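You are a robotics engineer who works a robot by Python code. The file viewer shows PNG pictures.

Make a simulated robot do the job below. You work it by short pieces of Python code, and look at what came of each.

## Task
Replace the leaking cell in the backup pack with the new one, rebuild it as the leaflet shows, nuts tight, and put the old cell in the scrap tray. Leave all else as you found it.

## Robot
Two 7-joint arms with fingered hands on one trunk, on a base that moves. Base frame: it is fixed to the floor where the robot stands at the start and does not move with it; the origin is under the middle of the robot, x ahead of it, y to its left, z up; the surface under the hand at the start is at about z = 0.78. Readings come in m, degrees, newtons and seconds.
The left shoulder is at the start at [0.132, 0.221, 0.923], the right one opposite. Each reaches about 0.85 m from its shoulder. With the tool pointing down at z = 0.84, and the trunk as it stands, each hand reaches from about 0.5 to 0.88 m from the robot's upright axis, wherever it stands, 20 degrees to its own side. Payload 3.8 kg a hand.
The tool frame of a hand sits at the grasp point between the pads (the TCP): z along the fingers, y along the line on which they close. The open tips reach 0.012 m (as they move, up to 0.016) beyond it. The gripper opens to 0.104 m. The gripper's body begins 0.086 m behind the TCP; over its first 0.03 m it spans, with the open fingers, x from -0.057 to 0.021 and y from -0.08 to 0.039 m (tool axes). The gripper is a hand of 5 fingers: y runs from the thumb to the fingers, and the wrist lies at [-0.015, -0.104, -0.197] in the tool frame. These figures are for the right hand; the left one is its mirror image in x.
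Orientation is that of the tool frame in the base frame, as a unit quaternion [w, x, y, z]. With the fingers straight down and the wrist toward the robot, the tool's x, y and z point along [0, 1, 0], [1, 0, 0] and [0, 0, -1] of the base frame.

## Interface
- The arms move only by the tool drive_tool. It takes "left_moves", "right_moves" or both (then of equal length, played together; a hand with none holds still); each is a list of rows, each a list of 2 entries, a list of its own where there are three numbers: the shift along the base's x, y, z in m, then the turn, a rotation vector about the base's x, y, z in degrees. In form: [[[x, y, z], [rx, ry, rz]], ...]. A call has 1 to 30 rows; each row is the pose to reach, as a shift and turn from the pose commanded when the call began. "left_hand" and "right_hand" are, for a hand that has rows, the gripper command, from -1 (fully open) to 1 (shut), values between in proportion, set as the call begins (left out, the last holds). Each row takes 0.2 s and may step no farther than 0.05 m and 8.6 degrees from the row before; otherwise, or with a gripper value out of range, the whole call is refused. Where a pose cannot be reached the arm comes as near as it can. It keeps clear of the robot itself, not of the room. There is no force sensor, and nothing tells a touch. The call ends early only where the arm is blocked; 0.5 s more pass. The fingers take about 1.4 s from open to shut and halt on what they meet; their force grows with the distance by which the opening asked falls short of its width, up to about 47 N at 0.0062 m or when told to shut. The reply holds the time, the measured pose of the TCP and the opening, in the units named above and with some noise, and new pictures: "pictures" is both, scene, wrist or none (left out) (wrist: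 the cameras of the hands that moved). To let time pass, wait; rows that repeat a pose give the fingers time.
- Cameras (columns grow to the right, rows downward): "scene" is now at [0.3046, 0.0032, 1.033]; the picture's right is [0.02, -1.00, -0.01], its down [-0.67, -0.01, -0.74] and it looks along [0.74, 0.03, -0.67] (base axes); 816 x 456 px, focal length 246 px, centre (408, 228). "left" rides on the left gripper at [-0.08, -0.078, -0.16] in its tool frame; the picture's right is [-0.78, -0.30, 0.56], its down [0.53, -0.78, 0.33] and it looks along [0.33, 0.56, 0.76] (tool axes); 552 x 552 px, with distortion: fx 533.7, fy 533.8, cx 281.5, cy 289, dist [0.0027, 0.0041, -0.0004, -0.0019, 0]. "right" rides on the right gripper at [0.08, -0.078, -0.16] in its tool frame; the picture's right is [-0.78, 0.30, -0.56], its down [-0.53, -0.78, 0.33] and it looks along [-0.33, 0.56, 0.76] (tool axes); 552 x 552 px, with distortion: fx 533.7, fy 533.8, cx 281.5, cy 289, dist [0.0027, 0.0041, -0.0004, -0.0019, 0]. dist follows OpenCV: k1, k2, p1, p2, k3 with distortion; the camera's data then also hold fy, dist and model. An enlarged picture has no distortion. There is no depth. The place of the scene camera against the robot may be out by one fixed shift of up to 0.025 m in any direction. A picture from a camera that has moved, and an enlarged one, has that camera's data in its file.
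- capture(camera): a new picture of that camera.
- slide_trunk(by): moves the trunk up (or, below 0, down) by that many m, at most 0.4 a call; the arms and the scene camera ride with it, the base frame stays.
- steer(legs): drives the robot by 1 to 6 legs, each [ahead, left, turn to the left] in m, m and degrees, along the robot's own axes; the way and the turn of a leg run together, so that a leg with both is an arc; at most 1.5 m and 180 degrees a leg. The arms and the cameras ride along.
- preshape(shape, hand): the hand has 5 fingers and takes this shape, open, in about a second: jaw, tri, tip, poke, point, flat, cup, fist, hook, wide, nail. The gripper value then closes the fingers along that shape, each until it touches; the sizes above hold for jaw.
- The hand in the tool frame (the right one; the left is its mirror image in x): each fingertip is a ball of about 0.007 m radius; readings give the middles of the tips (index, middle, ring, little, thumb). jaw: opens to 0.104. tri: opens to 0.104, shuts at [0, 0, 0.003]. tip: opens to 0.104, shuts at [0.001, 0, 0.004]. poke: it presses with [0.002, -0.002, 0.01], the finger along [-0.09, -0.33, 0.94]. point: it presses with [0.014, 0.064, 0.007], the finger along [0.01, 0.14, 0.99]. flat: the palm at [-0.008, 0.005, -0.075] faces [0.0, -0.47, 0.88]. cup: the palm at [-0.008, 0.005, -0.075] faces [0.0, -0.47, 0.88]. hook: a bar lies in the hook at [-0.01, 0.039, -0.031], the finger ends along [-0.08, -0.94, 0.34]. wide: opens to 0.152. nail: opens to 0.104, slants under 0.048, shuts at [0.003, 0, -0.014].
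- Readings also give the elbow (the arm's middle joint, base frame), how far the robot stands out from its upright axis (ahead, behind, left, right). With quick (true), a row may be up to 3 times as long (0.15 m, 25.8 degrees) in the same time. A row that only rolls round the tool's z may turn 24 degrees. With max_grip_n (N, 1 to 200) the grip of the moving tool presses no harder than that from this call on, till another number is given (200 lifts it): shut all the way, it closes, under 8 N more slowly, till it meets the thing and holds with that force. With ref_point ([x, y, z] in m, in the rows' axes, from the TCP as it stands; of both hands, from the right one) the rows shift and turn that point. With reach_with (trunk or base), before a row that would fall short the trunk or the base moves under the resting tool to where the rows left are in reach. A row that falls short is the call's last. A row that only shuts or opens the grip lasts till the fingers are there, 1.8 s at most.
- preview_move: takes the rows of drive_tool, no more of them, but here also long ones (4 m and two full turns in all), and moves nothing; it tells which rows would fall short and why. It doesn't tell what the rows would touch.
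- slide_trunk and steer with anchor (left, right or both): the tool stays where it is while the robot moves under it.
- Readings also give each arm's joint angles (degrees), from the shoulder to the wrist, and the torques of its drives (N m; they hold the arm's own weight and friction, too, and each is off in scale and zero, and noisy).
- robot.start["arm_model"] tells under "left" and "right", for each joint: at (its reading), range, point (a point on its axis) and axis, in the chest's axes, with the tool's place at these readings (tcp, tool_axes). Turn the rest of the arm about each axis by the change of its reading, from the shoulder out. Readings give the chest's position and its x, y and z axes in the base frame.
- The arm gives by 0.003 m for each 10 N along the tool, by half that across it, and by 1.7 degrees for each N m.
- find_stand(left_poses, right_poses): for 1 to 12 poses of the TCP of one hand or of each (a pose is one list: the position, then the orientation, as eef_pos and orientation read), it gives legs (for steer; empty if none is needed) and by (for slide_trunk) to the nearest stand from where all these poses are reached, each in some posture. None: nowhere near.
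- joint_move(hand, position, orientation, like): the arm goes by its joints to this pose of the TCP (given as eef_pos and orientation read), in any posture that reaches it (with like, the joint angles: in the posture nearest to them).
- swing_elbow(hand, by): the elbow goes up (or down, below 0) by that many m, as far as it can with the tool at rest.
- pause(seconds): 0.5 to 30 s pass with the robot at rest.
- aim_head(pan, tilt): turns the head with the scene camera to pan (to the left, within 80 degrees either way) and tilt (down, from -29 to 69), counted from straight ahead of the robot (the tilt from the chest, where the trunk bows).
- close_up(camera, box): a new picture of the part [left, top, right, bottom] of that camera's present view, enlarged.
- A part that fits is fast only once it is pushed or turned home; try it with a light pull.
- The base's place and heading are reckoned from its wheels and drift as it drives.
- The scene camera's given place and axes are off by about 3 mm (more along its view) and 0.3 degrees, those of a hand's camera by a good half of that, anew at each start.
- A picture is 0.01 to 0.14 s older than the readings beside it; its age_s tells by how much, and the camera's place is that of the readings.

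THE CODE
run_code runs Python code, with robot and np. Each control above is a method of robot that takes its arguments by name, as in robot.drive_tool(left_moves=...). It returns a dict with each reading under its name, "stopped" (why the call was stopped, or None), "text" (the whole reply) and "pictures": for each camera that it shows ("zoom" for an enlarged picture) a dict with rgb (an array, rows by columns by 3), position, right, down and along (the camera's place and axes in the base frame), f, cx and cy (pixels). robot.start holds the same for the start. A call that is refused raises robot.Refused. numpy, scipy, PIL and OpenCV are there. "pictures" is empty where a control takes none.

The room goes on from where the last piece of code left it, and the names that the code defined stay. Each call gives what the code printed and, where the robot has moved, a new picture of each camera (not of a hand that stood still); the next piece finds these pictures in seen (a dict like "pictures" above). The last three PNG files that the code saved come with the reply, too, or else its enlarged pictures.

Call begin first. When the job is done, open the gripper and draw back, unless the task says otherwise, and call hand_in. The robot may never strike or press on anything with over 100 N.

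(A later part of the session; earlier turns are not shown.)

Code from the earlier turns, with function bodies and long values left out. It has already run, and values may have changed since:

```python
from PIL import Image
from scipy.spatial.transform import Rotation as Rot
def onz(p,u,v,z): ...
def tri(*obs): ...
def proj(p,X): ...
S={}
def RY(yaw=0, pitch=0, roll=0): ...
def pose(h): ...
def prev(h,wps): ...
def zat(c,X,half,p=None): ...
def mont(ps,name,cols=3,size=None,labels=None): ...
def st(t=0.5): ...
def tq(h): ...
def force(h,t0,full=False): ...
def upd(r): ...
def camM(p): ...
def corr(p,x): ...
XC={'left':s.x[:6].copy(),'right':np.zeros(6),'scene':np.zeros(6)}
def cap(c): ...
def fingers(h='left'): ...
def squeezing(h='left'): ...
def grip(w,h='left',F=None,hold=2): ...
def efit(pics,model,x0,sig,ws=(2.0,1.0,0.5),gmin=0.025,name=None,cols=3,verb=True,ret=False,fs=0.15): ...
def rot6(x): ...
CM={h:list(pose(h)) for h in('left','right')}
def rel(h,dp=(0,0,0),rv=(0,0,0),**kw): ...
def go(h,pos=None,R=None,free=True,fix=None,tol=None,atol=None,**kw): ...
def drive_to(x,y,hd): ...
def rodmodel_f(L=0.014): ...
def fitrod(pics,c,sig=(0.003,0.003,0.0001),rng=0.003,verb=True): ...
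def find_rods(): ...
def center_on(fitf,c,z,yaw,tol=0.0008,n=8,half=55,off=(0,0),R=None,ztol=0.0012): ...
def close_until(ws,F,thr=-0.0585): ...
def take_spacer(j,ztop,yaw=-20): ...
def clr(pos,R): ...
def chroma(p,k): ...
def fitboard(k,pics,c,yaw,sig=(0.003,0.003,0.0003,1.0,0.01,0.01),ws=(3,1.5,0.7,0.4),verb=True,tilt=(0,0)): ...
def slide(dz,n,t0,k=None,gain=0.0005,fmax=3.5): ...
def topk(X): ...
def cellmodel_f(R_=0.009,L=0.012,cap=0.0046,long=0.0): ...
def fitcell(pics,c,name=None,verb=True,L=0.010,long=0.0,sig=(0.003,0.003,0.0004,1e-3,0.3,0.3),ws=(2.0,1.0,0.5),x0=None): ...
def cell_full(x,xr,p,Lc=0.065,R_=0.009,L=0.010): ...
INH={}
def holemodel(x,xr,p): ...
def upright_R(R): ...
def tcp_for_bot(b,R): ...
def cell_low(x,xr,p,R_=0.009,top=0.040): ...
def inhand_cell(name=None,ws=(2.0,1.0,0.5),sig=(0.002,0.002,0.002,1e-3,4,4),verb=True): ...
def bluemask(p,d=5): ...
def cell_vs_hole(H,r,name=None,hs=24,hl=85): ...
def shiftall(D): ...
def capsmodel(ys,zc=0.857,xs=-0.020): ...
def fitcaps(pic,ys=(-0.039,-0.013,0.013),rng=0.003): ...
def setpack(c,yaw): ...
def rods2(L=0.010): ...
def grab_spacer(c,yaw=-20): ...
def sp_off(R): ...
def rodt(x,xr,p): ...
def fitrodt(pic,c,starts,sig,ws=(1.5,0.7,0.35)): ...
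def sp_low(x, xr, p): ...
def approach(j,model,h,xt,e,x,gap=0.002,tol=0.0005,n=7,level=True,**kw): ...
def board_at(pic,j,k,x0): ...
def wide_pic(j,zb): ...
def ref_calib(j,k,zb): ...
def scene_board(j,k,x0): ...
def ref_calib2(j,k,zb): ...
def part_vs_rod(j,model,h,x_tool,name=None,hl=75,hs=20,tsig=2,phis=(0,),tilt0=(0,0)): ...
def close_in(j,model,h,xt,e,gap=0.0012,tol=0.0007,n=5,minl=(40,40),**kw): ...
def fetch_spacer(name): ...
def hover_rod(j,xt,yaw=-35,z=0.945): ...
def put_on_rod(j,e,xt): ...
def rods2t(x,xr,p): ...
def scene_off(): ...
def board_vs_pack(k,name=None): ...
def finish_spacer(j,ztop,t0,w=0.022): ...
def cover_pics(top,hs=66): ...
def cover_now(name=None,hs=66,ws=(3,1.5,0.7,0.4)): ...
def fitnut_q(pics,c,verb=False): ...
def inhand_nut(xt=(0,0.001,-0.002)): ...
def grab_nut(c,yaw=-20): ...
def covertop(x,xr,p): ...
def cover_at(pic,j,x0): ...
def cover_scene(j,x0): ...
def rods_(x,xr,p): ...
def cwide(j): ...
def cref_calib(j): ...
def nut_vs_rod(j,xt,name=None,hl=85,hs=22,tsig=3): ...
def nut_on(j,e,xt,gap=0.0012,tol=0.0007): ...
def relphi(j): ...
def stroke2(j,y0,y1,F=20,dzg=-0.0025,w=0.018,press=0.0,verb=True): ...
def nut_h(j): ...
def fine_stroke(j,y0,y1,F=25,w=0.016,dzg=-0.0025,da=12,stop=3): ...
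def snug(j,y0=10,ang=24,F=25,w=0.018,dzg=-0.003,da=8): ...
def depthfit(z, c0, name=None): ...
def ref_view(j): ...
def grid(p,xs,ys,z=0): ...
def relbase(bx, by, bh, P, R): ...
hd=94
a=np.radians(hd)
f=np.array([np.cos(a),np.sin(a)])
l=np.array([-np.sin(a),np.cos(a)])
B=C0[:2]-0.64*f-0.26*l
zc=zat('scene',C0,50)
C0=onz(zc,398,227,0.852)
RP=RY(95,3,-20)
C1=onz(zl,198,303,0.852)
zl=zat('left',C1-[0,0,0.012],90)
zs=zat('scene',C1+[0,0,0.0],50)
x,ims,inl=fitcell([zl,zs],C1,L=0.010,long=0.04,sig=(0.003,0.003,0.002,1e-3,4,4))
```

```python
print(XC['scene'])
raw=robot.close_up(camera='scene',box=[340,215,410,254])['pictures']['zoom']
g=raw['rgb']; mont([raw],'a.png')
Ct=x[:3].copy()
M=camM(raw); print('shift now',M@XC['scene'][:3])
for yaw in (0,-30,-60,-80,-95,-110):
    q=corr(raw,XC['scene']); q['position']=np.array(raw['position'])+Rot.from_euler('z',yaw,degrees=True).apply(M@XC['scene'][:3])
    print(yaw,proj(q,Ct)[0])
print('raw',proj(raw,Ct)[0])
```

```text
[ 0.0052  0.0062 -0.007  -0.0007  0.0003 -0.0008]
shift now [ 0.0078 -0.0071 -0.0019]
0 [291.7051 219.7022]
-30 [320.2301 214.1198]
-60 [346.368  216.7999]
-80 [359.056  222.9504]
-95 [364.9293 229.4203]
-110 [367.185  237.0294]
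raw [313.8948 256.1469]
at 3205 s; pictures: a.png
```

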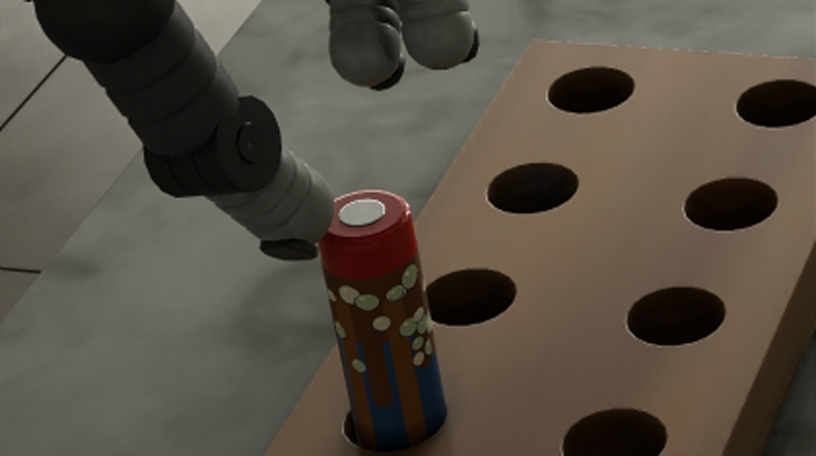

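```python
SHW=Rot.from_euler('z',-82,degrees=True).apply(M@XC['scene'][:3])+[0,0,-0.0015]
_corr0=corr
def corr(p,x):
    q=_corr0(p,x)
    if x is XC['scene']: q['position']=np.array(p['position'])+SHW
    return q
G=Ct+[0,0,-0.017]-RP.apply([0.0003,0,0.0035])+[0,0,-0.003]
print(G)
grip(0.034,F=8)
go('left',[G[0],G[1],0.858],RP,step=0.006)
zl=zat('left',Ct-[0,0,0.012],100)
x,ims,inl=fitcell([zl],Ct,L=0.010,long=0.03,sig=(0.003,0.003,0.0003,1e-3,2,2)); print(x,pose('left')[0])
go('left',G,RP,step=0.005)
zl=zat('left',Ct-[0,0,0.012],100); zs=zat('scene',Ct,50)
x,ims,inl=fitcell([zl,zs],Ct,L=0.010,long=0.03,sig=(0.003,0.003,0.0003,1e-3,2,2)); p,R=pose('left'); print(x,p,'axis pt in tool',R.inv().apply(x[:3]-[0,0,0.019]-p))
mont(ims,'a.png',cols=2)
```

```text
[ 0.4663 -0.2642  0.8345]
fit [ 0.4663 -0.264   0.8512 -0.      1.3432  0.2765] inliers [88] of [116]
[ 0.4663 -0.264   0.8512 -0.      1.3432  0.2765] [ 0.4683 -0.2631  0.858 ]
fit [ 0.4668 -0.2617  0.8508  0.      0.8981  3.5012] inliers [32, 78] of [116, 116]
[ 0.4668 -0.2617  0.8508  0.      0.8981  3.5012] [ 0.4683 -0.2643  0.834 ] axis pt in tool [0.0019 0.0026 0.0018]
at 3210 s; pictures: scene, left, a.png
```

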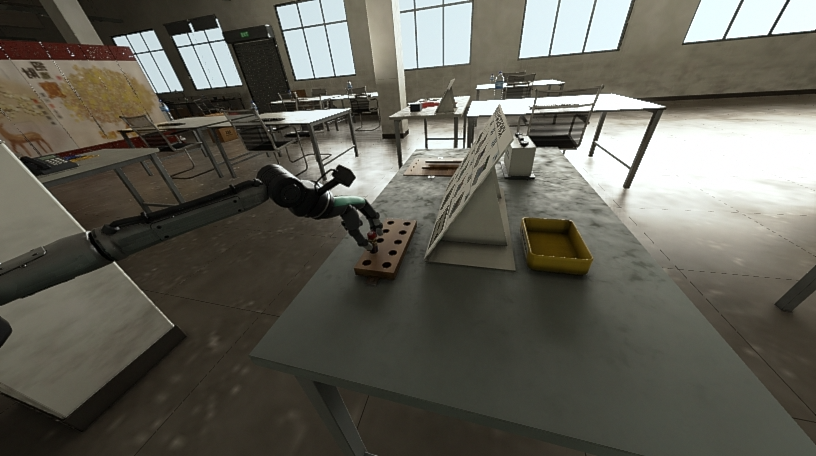

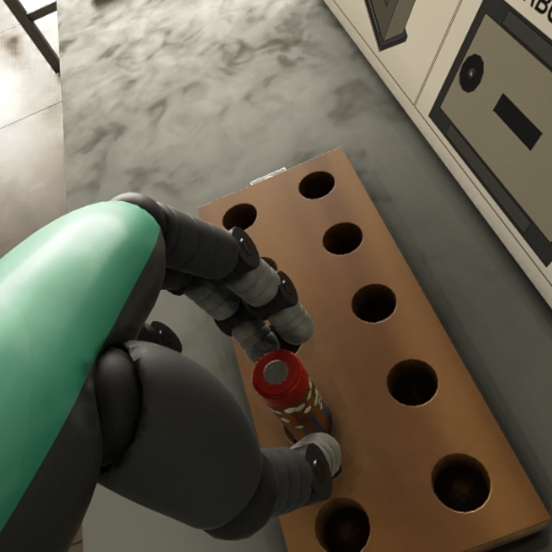

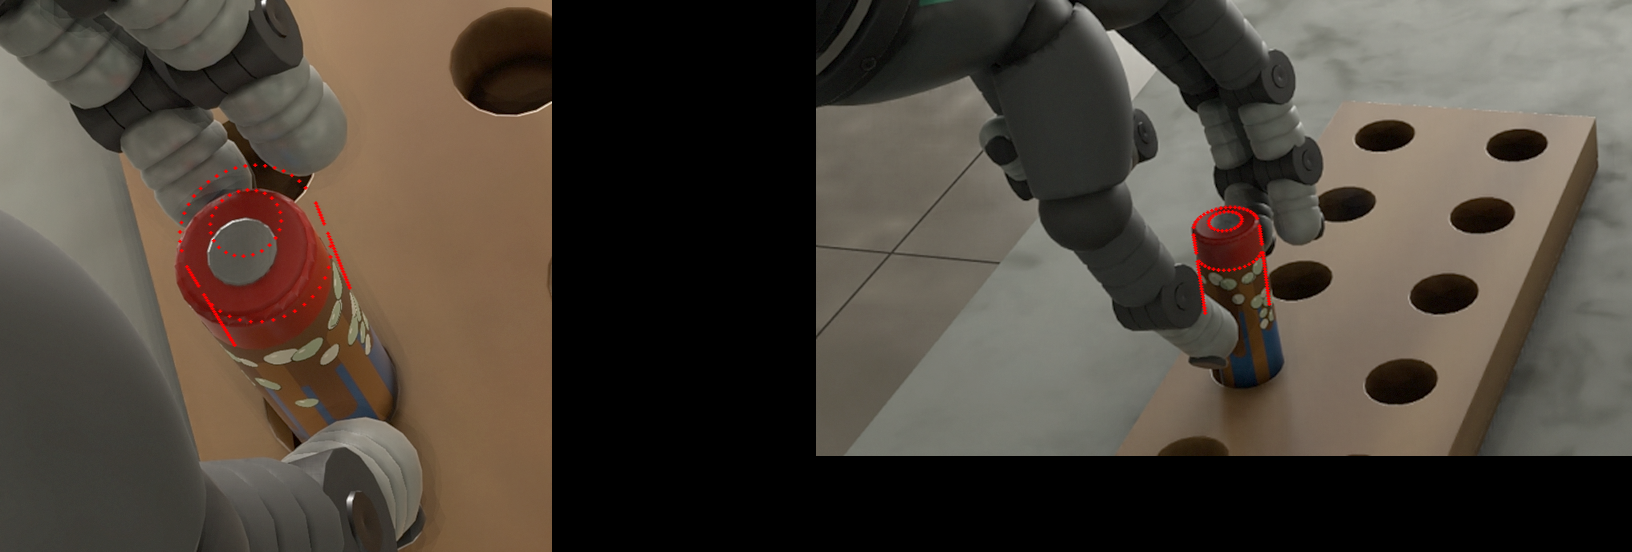

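```python
def cellfit_l():
    zl=zat('left',Ct-[0,0,0.012],100)
    x,ims,inl=fitcell([zl],Ct,L=0.010,long=0.03,sig=(0.003,0.003,0.0003,1e-3,2,2),verb=False); p,R=pose('left')
    a=rot6(x).apply([0,0,1]); P=x[:3]-a*(x[2]-(p[2]-0.003))
    e=P-(p+R.apply([0.0003,0,0.0035])); print(x.round(4),inl,'e',e.round(4)); return x,ims,e
for i in range(3):
    x,ims,e=cellfit_l()
    if np.linalg.norm(e[:2])<0.0009: break
    rel('left',[e[0]*0.8,e[1]*0.8,0],hold=1); st()
t0=tq('left')
for w in (0.024,0.016,0.012,0.005):
    grip(w,F=8); st(); print(w,S['left_width'],fingers(),squeezing(),force('left',t0).round(1))
x,ims,e=cellfit_l(); zs=zat('scene',Ct,50)
mont([ims[0],zs],'a.png',cols=2)
```

```text
[ 0.4656 -0.2653  0.851  -0.      1.9045  0.6639] [90] e [-0.0038 -0.0006  0.0004]
[ 0.4665 -0.264   0.8512 -0.      1.5575  0.4043] [89] e [0.0001 0.0011 0.0004]
[ 0.4664 -0.2646  0.8511 -0.      1.6468  0.4432] [92] e [-0.0001 -0.0011  0.0004]
0.024 0.0247 [[-0.0086, 0.0198, 0.0047], [0.0089, 0.0191, 0.0038], [0.0002, -0.0202, 0.0032]] -0.0546 [ 0.2  0.1 -0.3]
0.016 0.0162 [[-0.0084, 0.0153, 0.0032], [0.0088, 0.0126, 0.0043], [-0.0003, -0.0151, 0.0022]] -0.0589 [ 0.1 -0.   0.1]
0.012 0.0144 [[-0.0096, 0.0139, 0.004], [0.0088, 0.0126, 0.0043], [0.0004, -0.0123, 0.0022]] -0.0641 [ 0.   0.1 -0.2]
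0.005 0.0128 [[-0.0096, 0.0139, 0.004], [0.0097, 0.0122, 0.004], [-0.0011, -0.0141, 0.0027]] -0.0641 [-0.3 -0.3  0.2]
[ 0.4672 -0.2648  0.8512 -0.      1.6153  0.7802] [83] e [0.0014 0.0013 0.0004]
at 3220 s; pictures: scene, left, a.png
```

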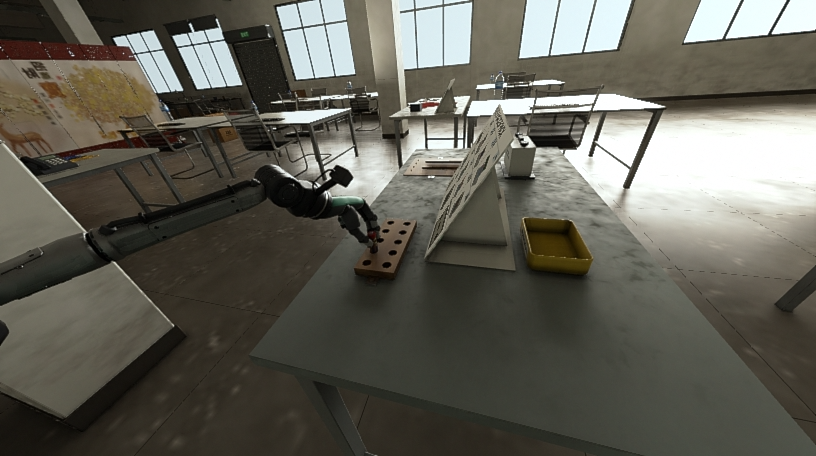

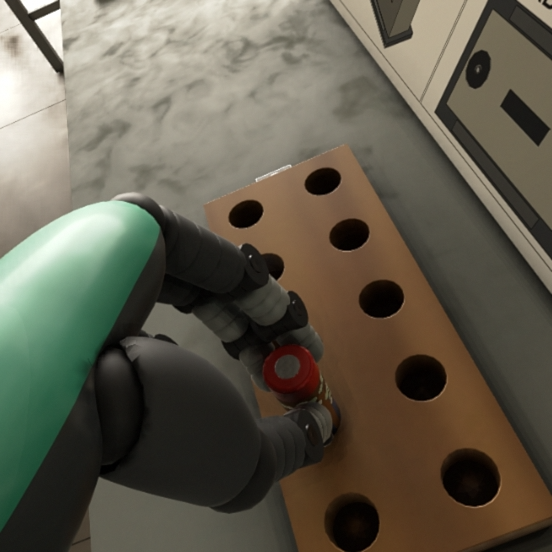

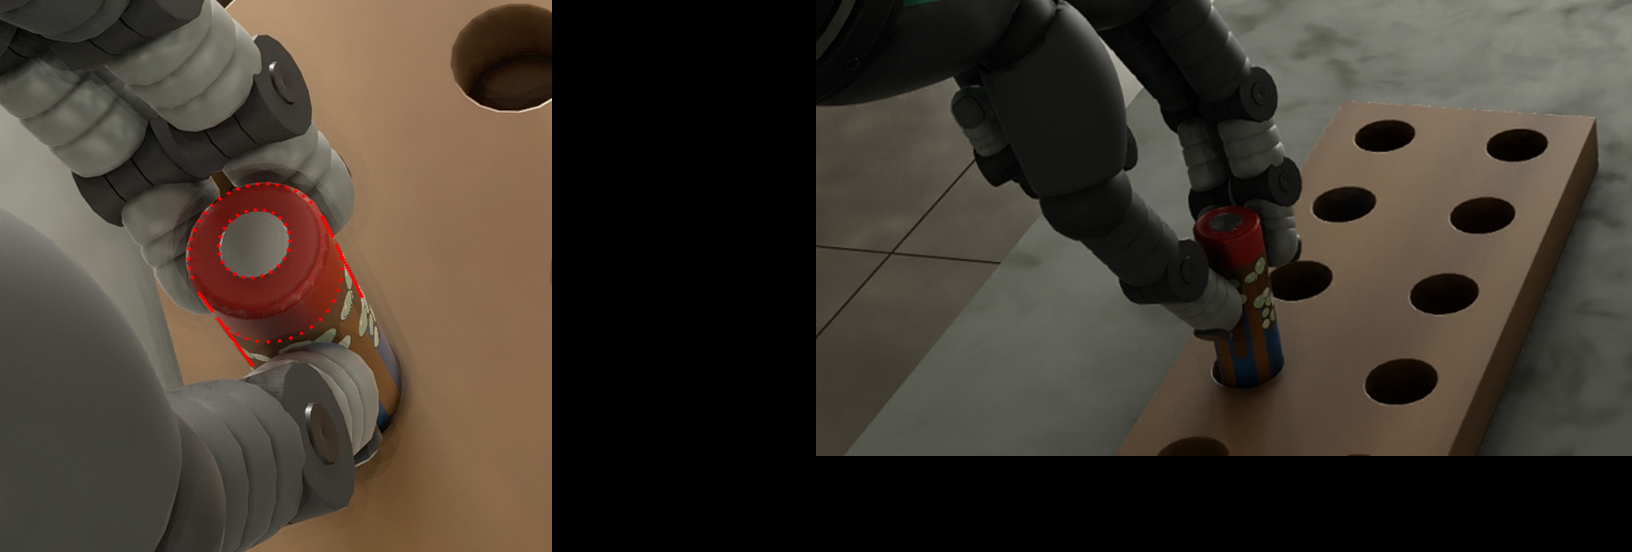

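```python
p,R=pose('left'); INH['top']=R.inv().apply(x[:3]-p); INH['ax']=R.inv().apply(rot6(x).apply([0,0,1])); print(INH['top'],INH['ax'])
t0=tq('left')
for i in range(5):
    rel('left',[0,0,0.006],hold=1); print(S['left_eef_pos'],S['left_width'],force('left',t0).round(1))
rel('left',[0,0,0.015],step=0.005); st()
xx=inhand_cell(name='b.png'); zs=zat('scene',pose('left')[0]-[0,0,0.02],55); mont([np.array(Image.open('b.png')),zs],'a.png',cols=2)
```

```text
[-0.0084  0.0017 -0.0152] [-0.3517  0.0242 -0.9358]
[0.4653, -0.2653, 0.8407] 0.0129 [ 0.1  0.1 -0.6]
[0.4651, -0.2634, 0.8465] 0.0134 [ 0.2  0.8 -0.9]
[0.4649, -0.2625, 0.8524] 0.0134 [ 1.   1.1 -1.6]
[0.4638, -0.2638, 0.8565] 0.0134 [ 0.7  0.8 -1.1]
[0.4643, -0.263, 0.8648] 0.0135 [ 0.8  1.1 -1.3]
cell top [ 0.4644 -0.2604  0.8938] tilt [2.1 0.3] bot [ 0.464  -0.258   0.8289] in hand [-0.0062  0.0026 -0.0137] [-0.343  0.016 -0.939] [39] w 0.0135
at 3225 s; pictures: scene, left, b.png, a.png
```

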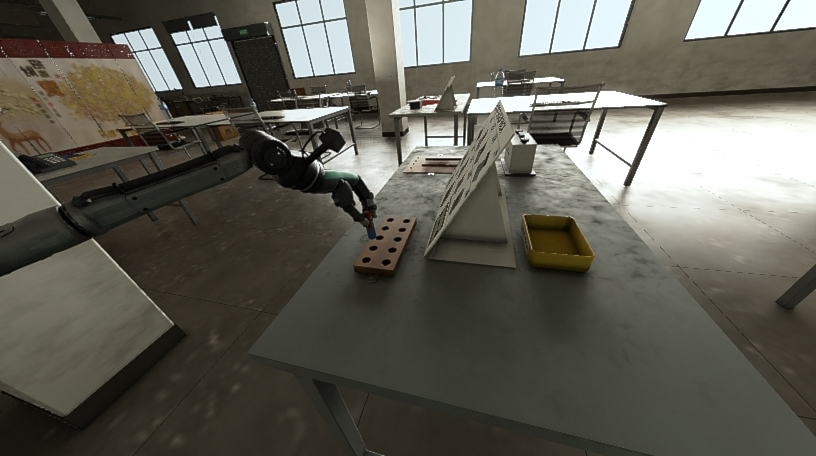

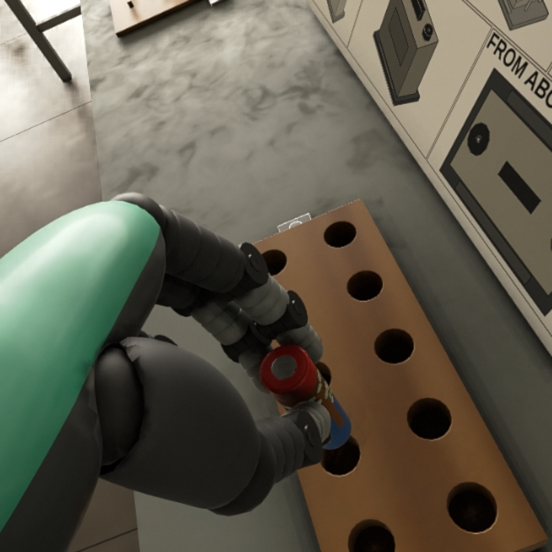

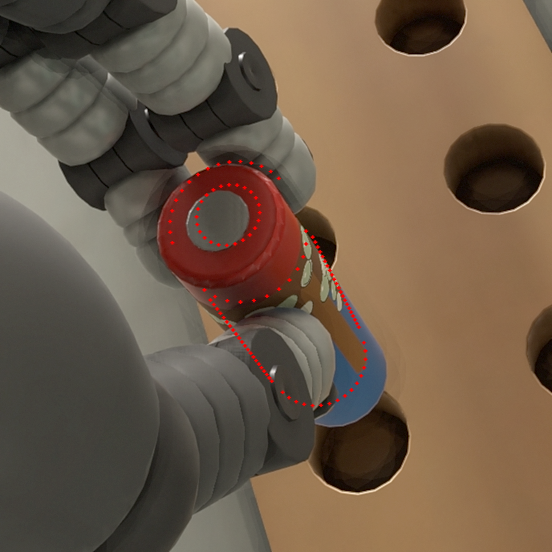

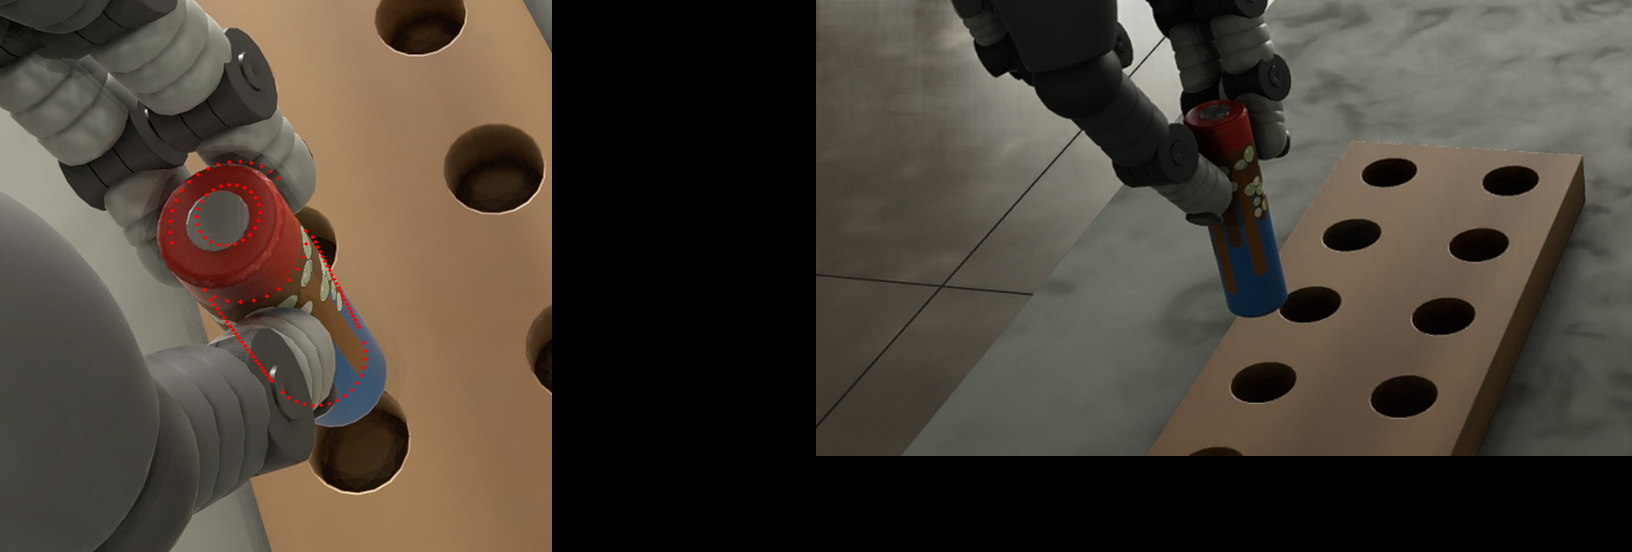

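```python
def inhand2(name=None,half=110,scene=False,verb=True):
    st(); p,R=pose('left'); top0=p+R.apply(INH['top']); ax0=R.apply(INH['ax'])
    pics=[zat('left',top0-ax0*0.025,half)]
    Rb=Rot.align_vectors([ax0],[[0,0,1]])[0]; best=None
    piv=top0-ax0*0.018
    for dy in (0,-6,6,-12,12):
      for dx in (0,-4,4):
        ax=(R*Rot.from_euler('yx',[dy,dx],degrees=True)).apply(INH['ax']); top=piv+ax*0.018
        x0=np.r_[top,0,np.degrees(np.arctan2(-ax[1],ax[2])),np.degrees(np.arcsin(ax[0]))]
        o=efit(pics,cell_full,x0,(0.002,0.002,0.002,1e-3,4,4),ws=(2.0,1.0,0.5),verb=False,ret=True)
        if best is None or o[2][0]>best[2][0]: best=o
      if best[2][0]>=90: break
    x,ims,inl=best; ax=rot6(x).apply([0,0,1])
    if inl[0]>=55: INH['top']=R.inv().apply(x[:3]-p); INH['ax']=R.inv().apply(ax)
    INH['bot']=x[:3]-ax*0.065
    if verb: print('top',x[:3].round(4),'ax',ax.round(3),'tilt %.1f'%np.degrees(np.arccos(ax[2])),'bot',INH['bot'].round(4),'in hand',INH['top'].round(4),INH['ax'].round(3),inl,'w',S['left_width'])
    return ims[0]
INH['top']=np.array([-0.0074,0.0015,-0.0155]); INH['ax']=np.array([-0.30,0.02,-0.954])
a=inhand2()
rel('left',[0,0,0.015],step=0.008)
p=CM['left'][0]
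go('left',[p[0]+0.01,-0.375,0.895],RY(95,3,-5),step=0.012,astep=3)
b_=inhand2(); mont([a,b_],'a.png',cols=2)
```

```text
top [ 0.4634 -0.2629  0.898 ] ax [-0.054  0.02   0.998] tilt 3.3 bot [ 0.4669 -0.2642  0.8331] in hand [-0.0066  0.0004 -0.0182] [-0.291  0.078 -0.954] [79] w 0.0135
top [ 0.4807 -0.3755  0.9118] ax [0.238 0.022 0.971] tilt 13.8 bot [ 0.4653 -0.377   0.8487] in hand [-0.007  -0.0005 -0.0163] [-0.321  0.053 -0.945] [74] w 0.0133
at 3230 s; pictures: scene, left, a.png
```

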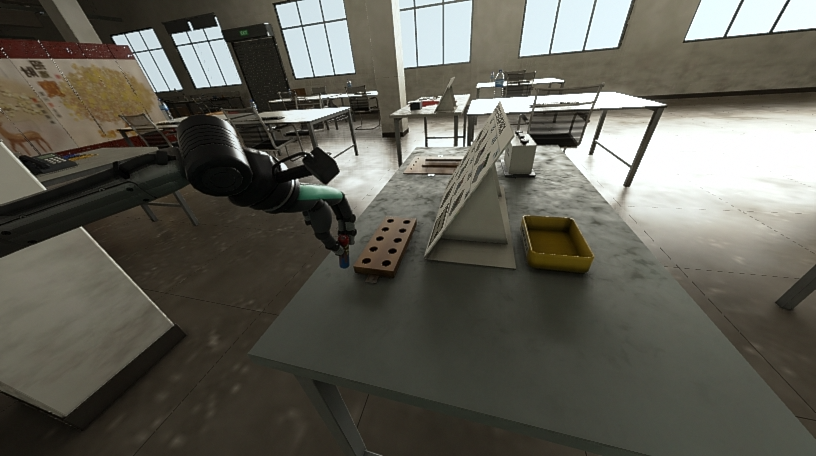

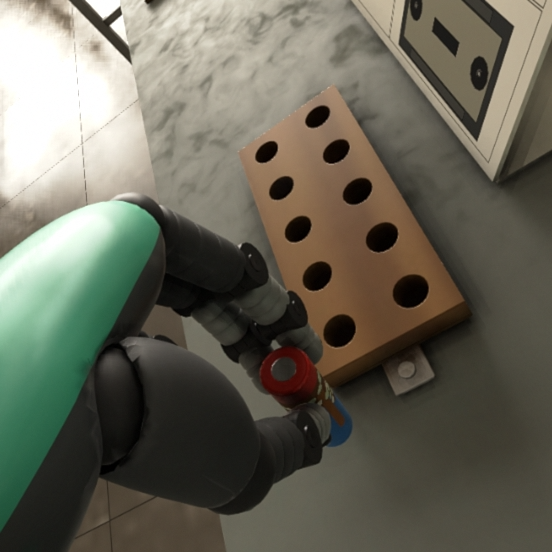

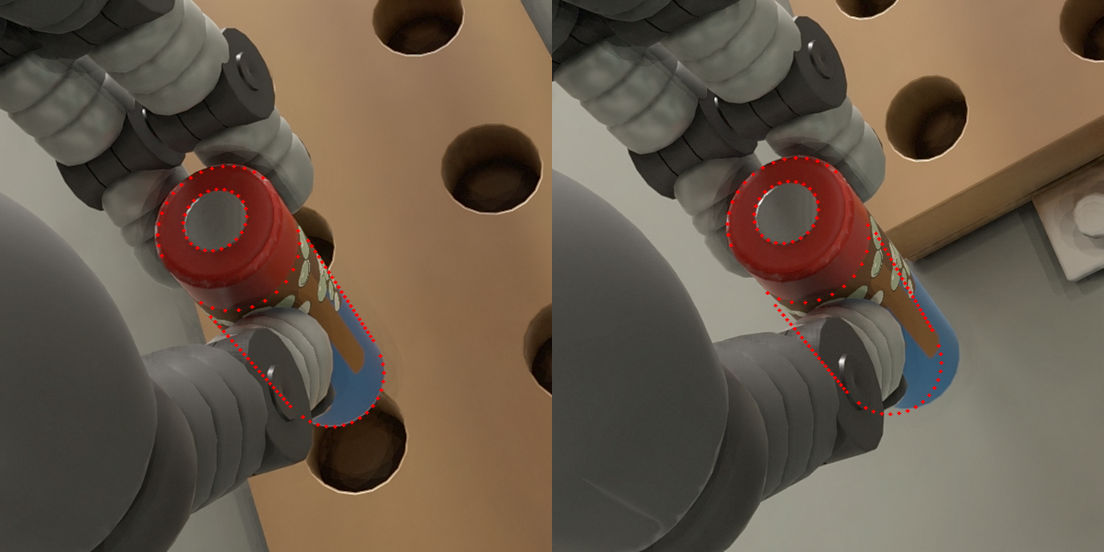

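```python
drive_to(1.14,-0.87,94); print(S['stopped'],S['left_eef_pos'],S['left_width'])
upd(robot.aim_head(pan=15,tilt=15))
a=inhand2()
zt=zat('scene',np.array([0.85,-0.14,0.80]),75); mont([a,zt],'a.png',cols=2)
```

```text
base [ 1.147  -0.8726 93.5   ]
None [0.861, -0.3473, 0.8944] 0.0153
top [ 0.8661 -0.3471  0.9127] ax [0.211 0.009 0.978] tilt 12.2 bot [ 0.8524 -0.3477  0.8492] in hand [-0.0076  0.0007 -0.0167] [-0.296  0.045 -0.954] [68] w 0.0153
at 3235 s; pictures: scene, right, left, a.png
```

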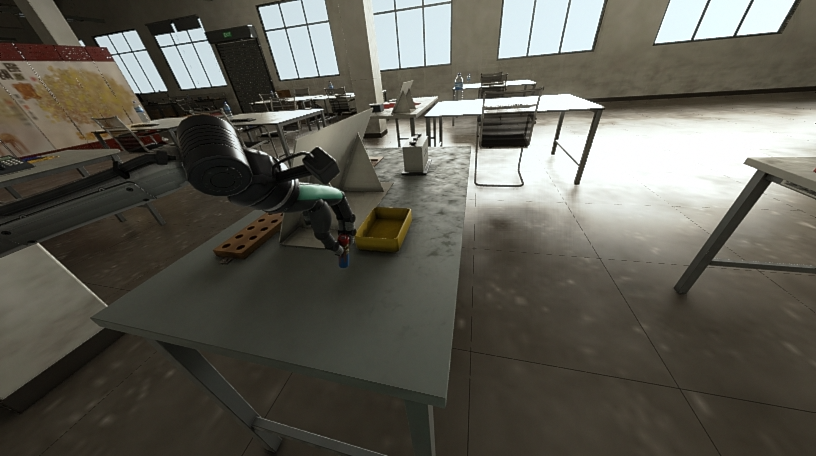

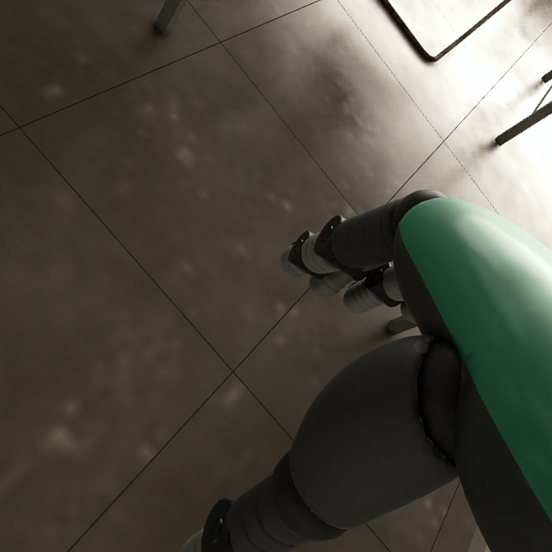

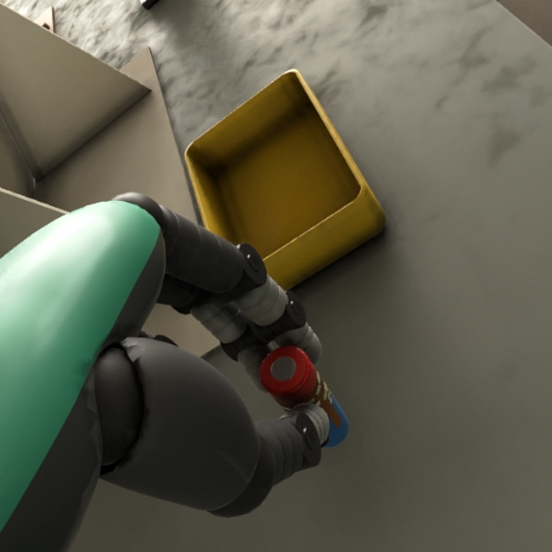

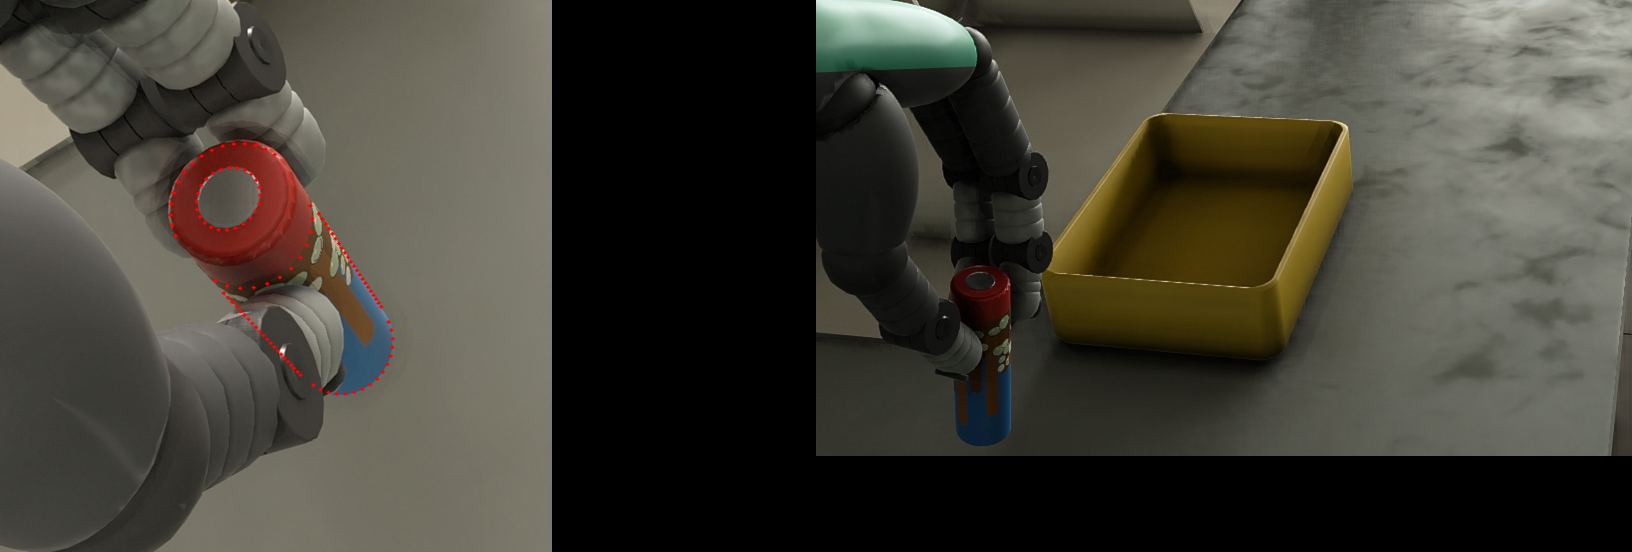

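```python
pl=cap('left'); ps=cap('scene')
for nm,a_,b_ in (('FR',(296,69),(530,123)),('NR',(363,192),(461,286)),('FL',(185,150),(337,114))):
    print(nm,tri((pl,*a_),(zt,*b_)))
print('NL',onz(zt,227,271,0.817),'bottom NR',onz(zt,465,358,0.78),onz(pl,385,226,0.78),'leaf top',onz(ps,372,110,1.047))
go('left',[0.875,-0.33,0.89],RY(94,0,25),step=0.01,astep=3)
a=inhand2(); zt2=zat('scene',np.array([0.86,-0.25,0.86]),100); mont([a,zt2],'a.png',cols=2); print(S['left_elbow'],S['left_joint angles'])
```

```text
FR (array([ 0.8962, -0.0814,  0.8277]), [1.4, 1.4])
NR (array([ 0.9038, -0.2084,  0.818 ]), [2.0, 2.0])
FL (array([ 0.7919, -0.0853,  0.8259]), [1.4, 1.4])
NL [ 0.7963 -0.2145  0.817 ] bottom NR [ 0.9026 -0.2073  0.78  ] [ 0.9022 -0.2117  0.78  ] leaf top [0.7208 0.1331 1.047 ]
top [ 0.8872 -0.3285  0.9019] ax [0.656 0.099 0.748] tilt 41.6 bot [ 0.8445 -0.3349  0.8533] in hand [-0.006   0.0006 -0.0155] [-0.284  0.052 -0.957] [79] w 0.0153
[0.6847, -0.6198, 1.0486] [119.7, 55.9, -91.2, 119.2, 55.9, -95.2, 51.8]
at 3238 s; pictures: scene, left, a.png
```

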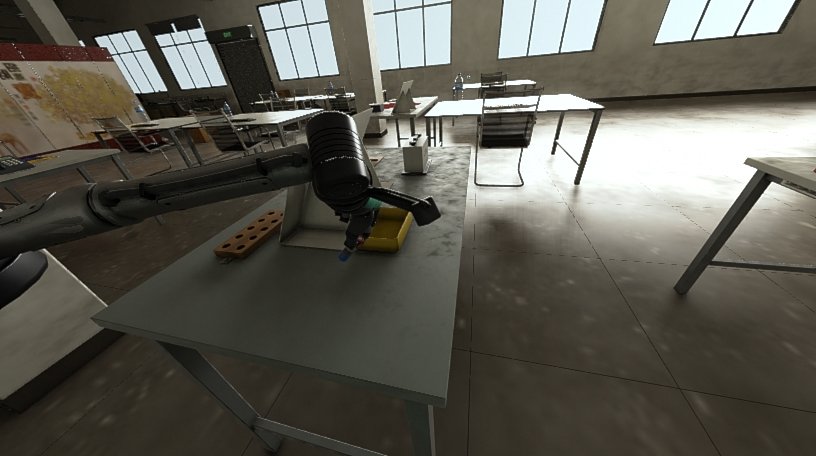

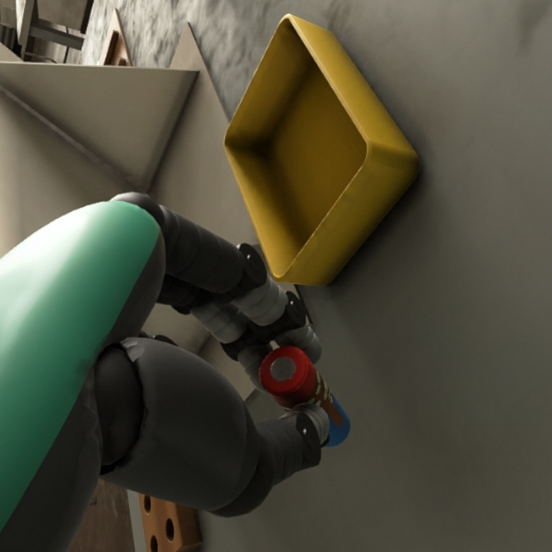

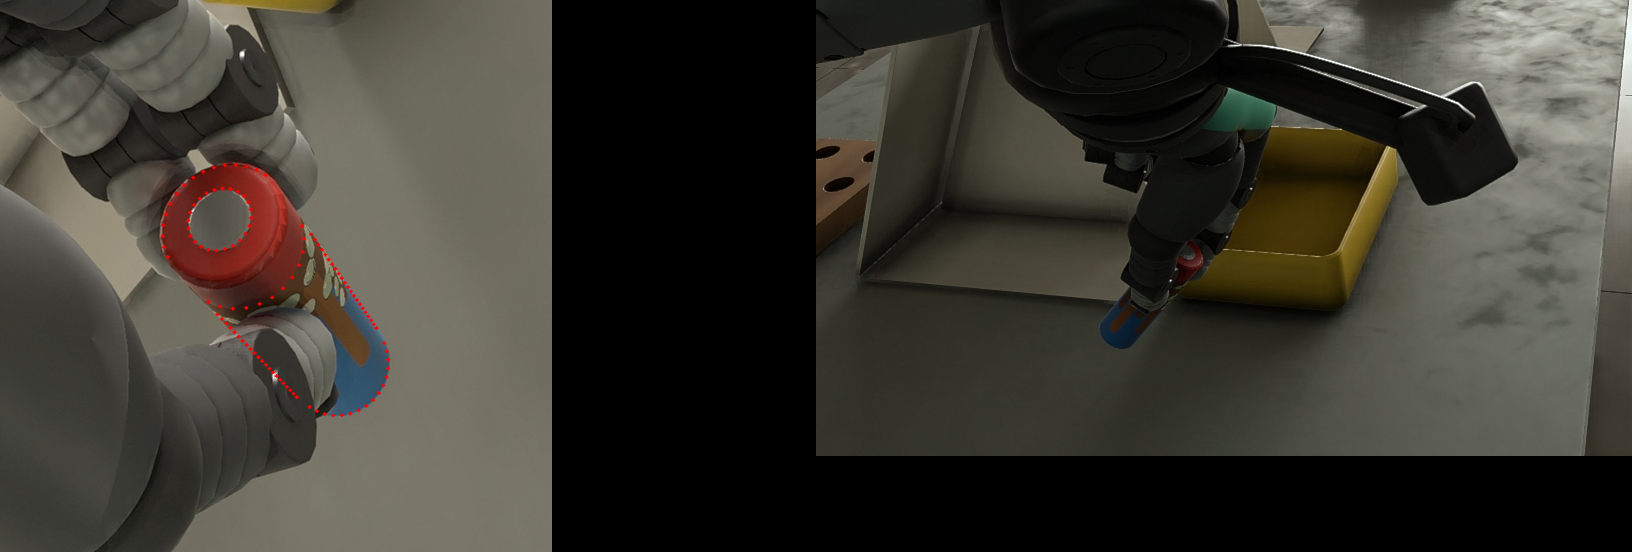

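```python
pl2=cap('left'); Cn={}
for nm,a_,b_ in (('FR',(296,69),(289,14)),('NR',(363,192),(370,142)),('FL',(185,150),(224,146))):
    Cn[nm]=tri((pl,*a_),(pl2,*b_))[0]; print(nm,tri((pl,*a_),(pl2,*b_)))
zr=np.mean([c[2] for c in Cn.values()]); Cn['NL']=onz(pl2,276,278,zr); print(Cn['NL'],zr)
TC=np.mean(list(Cn.values()),0); print('centre',TC)
R42=RY(94,0,42)
print(prev('left',[([0.86,-0.137,0.885],RY(94,0,25)),([0.857,-0.137,0.86],R42),([0.857,-0.137,0.812],R42)])[:600])
```

```text
FR (array([ 0.8946, -0.0722,  0.8194]), [0.4, 0.4])
NR (array([ 0.9026, -0.2057,  0.815 ]), [1.7, 1.7])
FL (array([ 0.7896, -0.0841,  0.8218]), [1.6, 1.6])
[ 0.7984 -0.2179  0.8187] 0.8187391899897934
centre [ 0.8463 -0.145   0.8187]
every row is in reach
left fingertips at the last pose, as now bent (base frame): [[0.858, -0.124, 0.804], [0.846, -0.127, 0.816], [0.881, -0.141, 0.877], [0.876, -0.143, 0.889], [0.855, -0.152, 0.811]]
at 3238 s; pictures: scene
```

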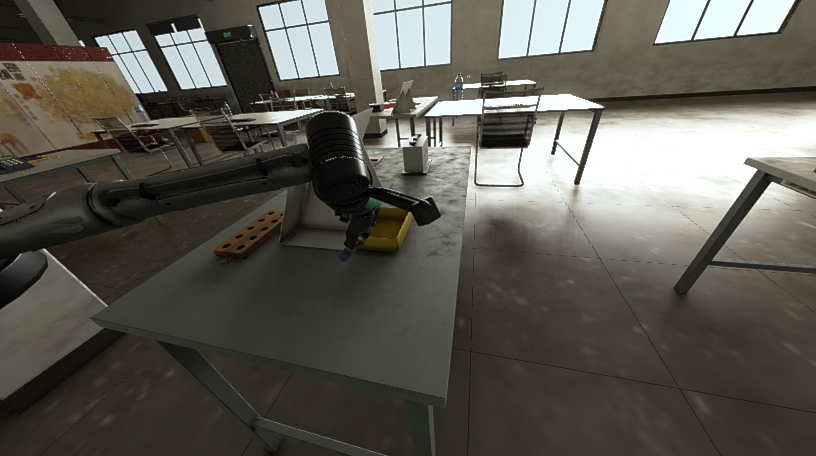

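```python
go('left',[0.862,-0.139,0.885],RY(94,0,25),step=0.015)
print(S['left_elbow'],S['left_width'])
go('left',[0.858,-0.139,0.860],R42,step=0.006,astep=3)
a=inhand2(); zt2=zat('scene',np.array([0.86,-0.15,0.85]),80); mont([a,zt2],'a.png',cols=2); print(S['left_elbow'],S['left_joint angles'],pose('left')[0])
```

```text
[0.7826, -0.5311, 1.0426] 0.0132
top [ 0.8721 -0.1396  0.869 ] ax [0.822 0.126 0.555] tilt 56.3 bot [ 0.8186 -0.1478  0.8329] in hand [-0.0062 -0.0009 -0.0172] [-0.241  0.07  -0.968] [80] w 0.0135
[0.8121, -0.5159, 1.0383] [115.4, 23.4, -101.3, 64.6, 45.5, -80.9, 33.0] [ 0.8559 -0.1399  0.8604]
at 3244 s; pictures: scene, left, a.png
```

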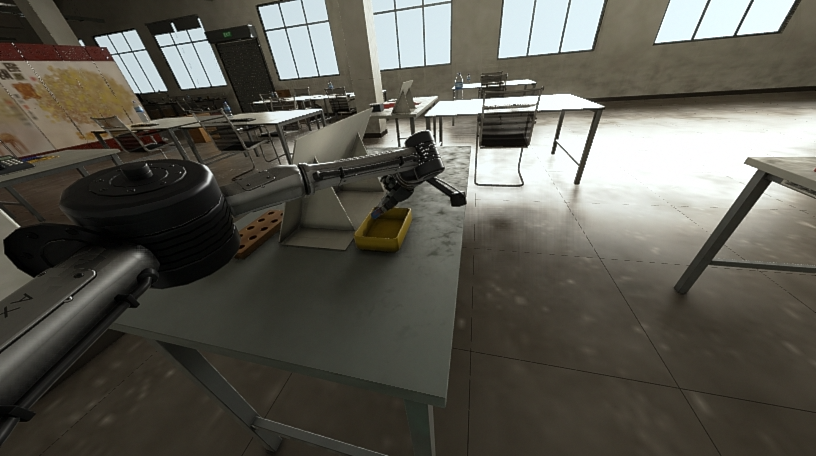

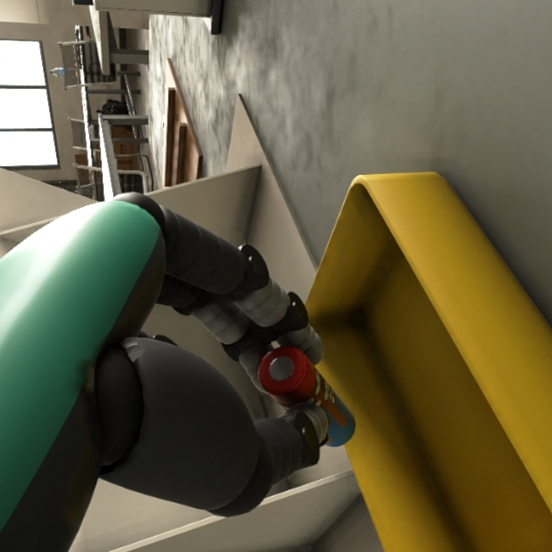

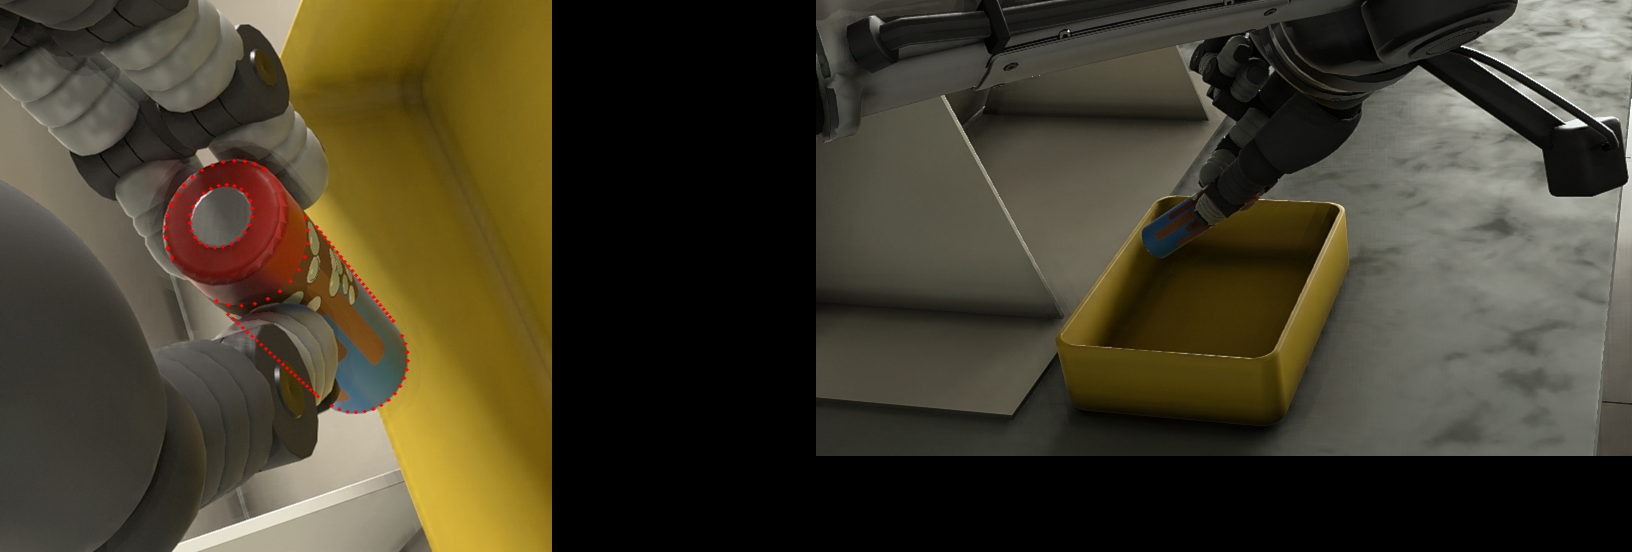

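```python
go('left',[0.853,-0.139,0.828],R42,step=0.005)
a=inhand2(); zt2=zat('scene',np.array([0.86,-0.15,0.83]),60)
mont([a,zt2],'a.png',cols=2); print(pose('left')[0])
```

```text
top [ 0.8693 -0.1399  0.8382] ax [0.831 0.19  0.523] tilt 58.4 bot [ 0.8153 -0.1522  0.8042] in hand [-0.0074  0.0012 -0.0188] [-0.274  0.132 -0.953] [57] w 0.0116
[ 0.8514 -0.1423  0.8292]
at 3247 s; pictures: scene, left, a.png
```

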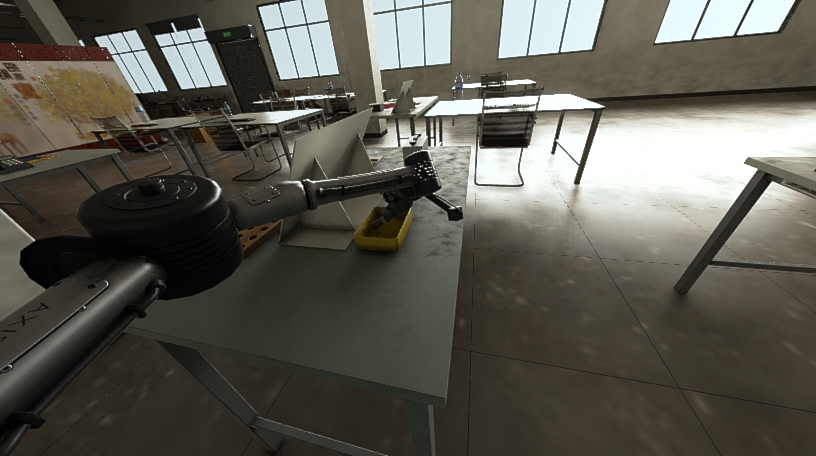

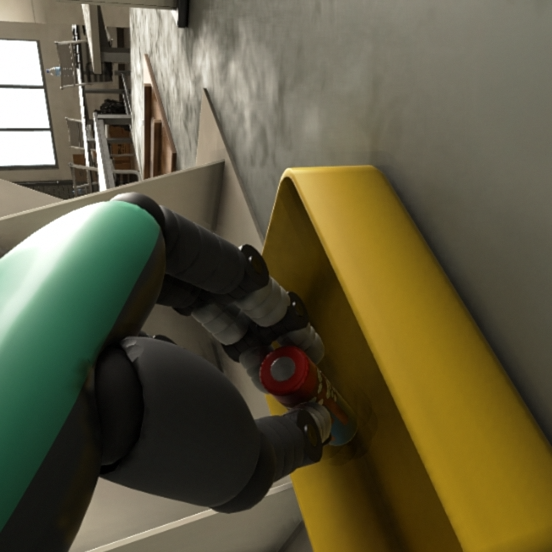

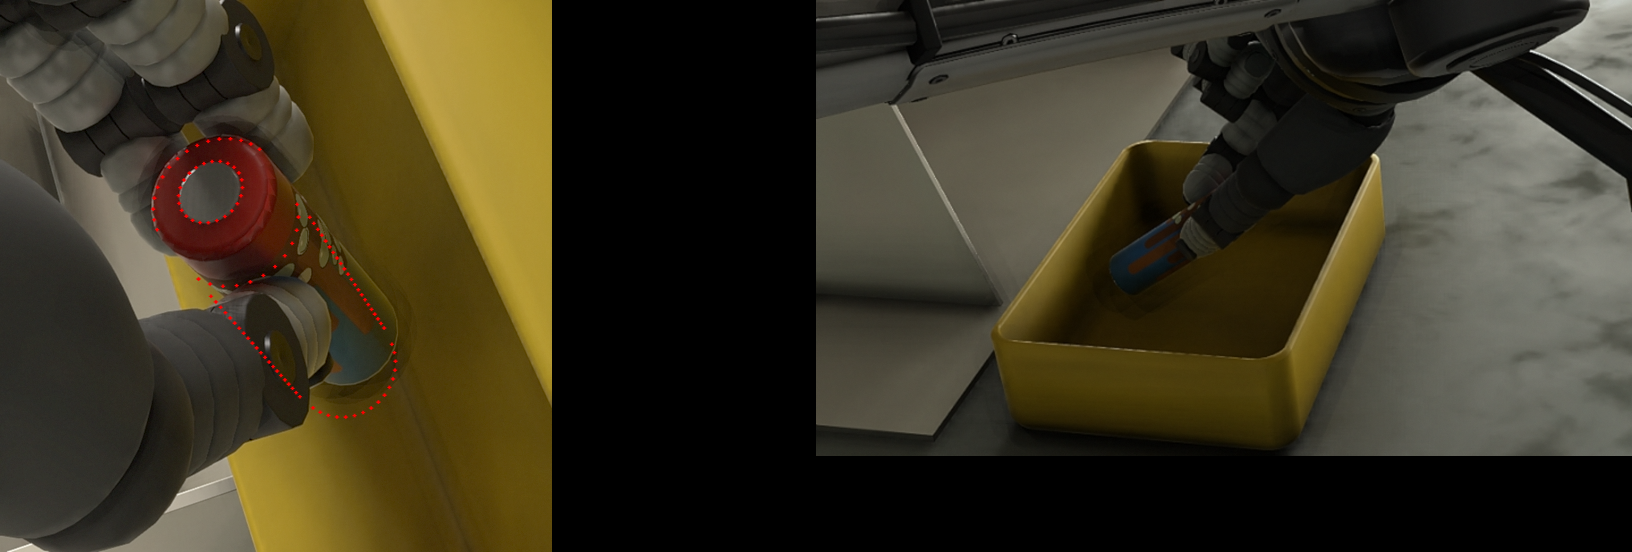

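```python
st(); t0=tq('left')
for i in range(9):
    rel('left',[0.0003 if i<5 else 0.0008,0,-0.002],hold=1); F=force('left',t0); print(S['left_eef_pos'],S['left_width'],F.round(1))
    if F[2]>3.0: break
st()
zl=zat('left',pose('left')[0]+[-0.015,0,-0.01],130); zt2=zat('scene',np.array([0.86,-0.15,0.82]),55)
mont([zl,zt2],'a.png',cols=2); print(pose('left')[0])
```

```text
[0.8522, -0.1402, 0.8268] 0.0116 [ 0.6 -0.9  0.5]
[0.8525, -0.1404, 0.8253] 0.0116 [ 0.2  0.3 -0.2]
[0.8529, -0.1384, 0.8232] 0.0116 [-0.3 -0.1 -0.3]
[0.8547, -0.1388, 0.8201] 0.0115 [-0.   0.2  0.3]
[0.856, -0.1387, 0.8172] 0.0123 [ 0.2 -0.2  1. ]
[0.856, -0.139, 0.8163] 0.0126 [0.2 0.5 1.3]
[0.8546, -0.1404, 0.8139] 0.0126 [0.7 0.6 1.9]
[0.856, -0.1404, 0.8132] 0.0127 [-0.2  0.4  1.4]
[0.8563, -0.1396, 0.8096] 0.0127 [ 0.3 -0.6  2.4]
[ 0.8564 -0.1395  0.8096]
at 3253 s; pictures: scene, left, a.png
```

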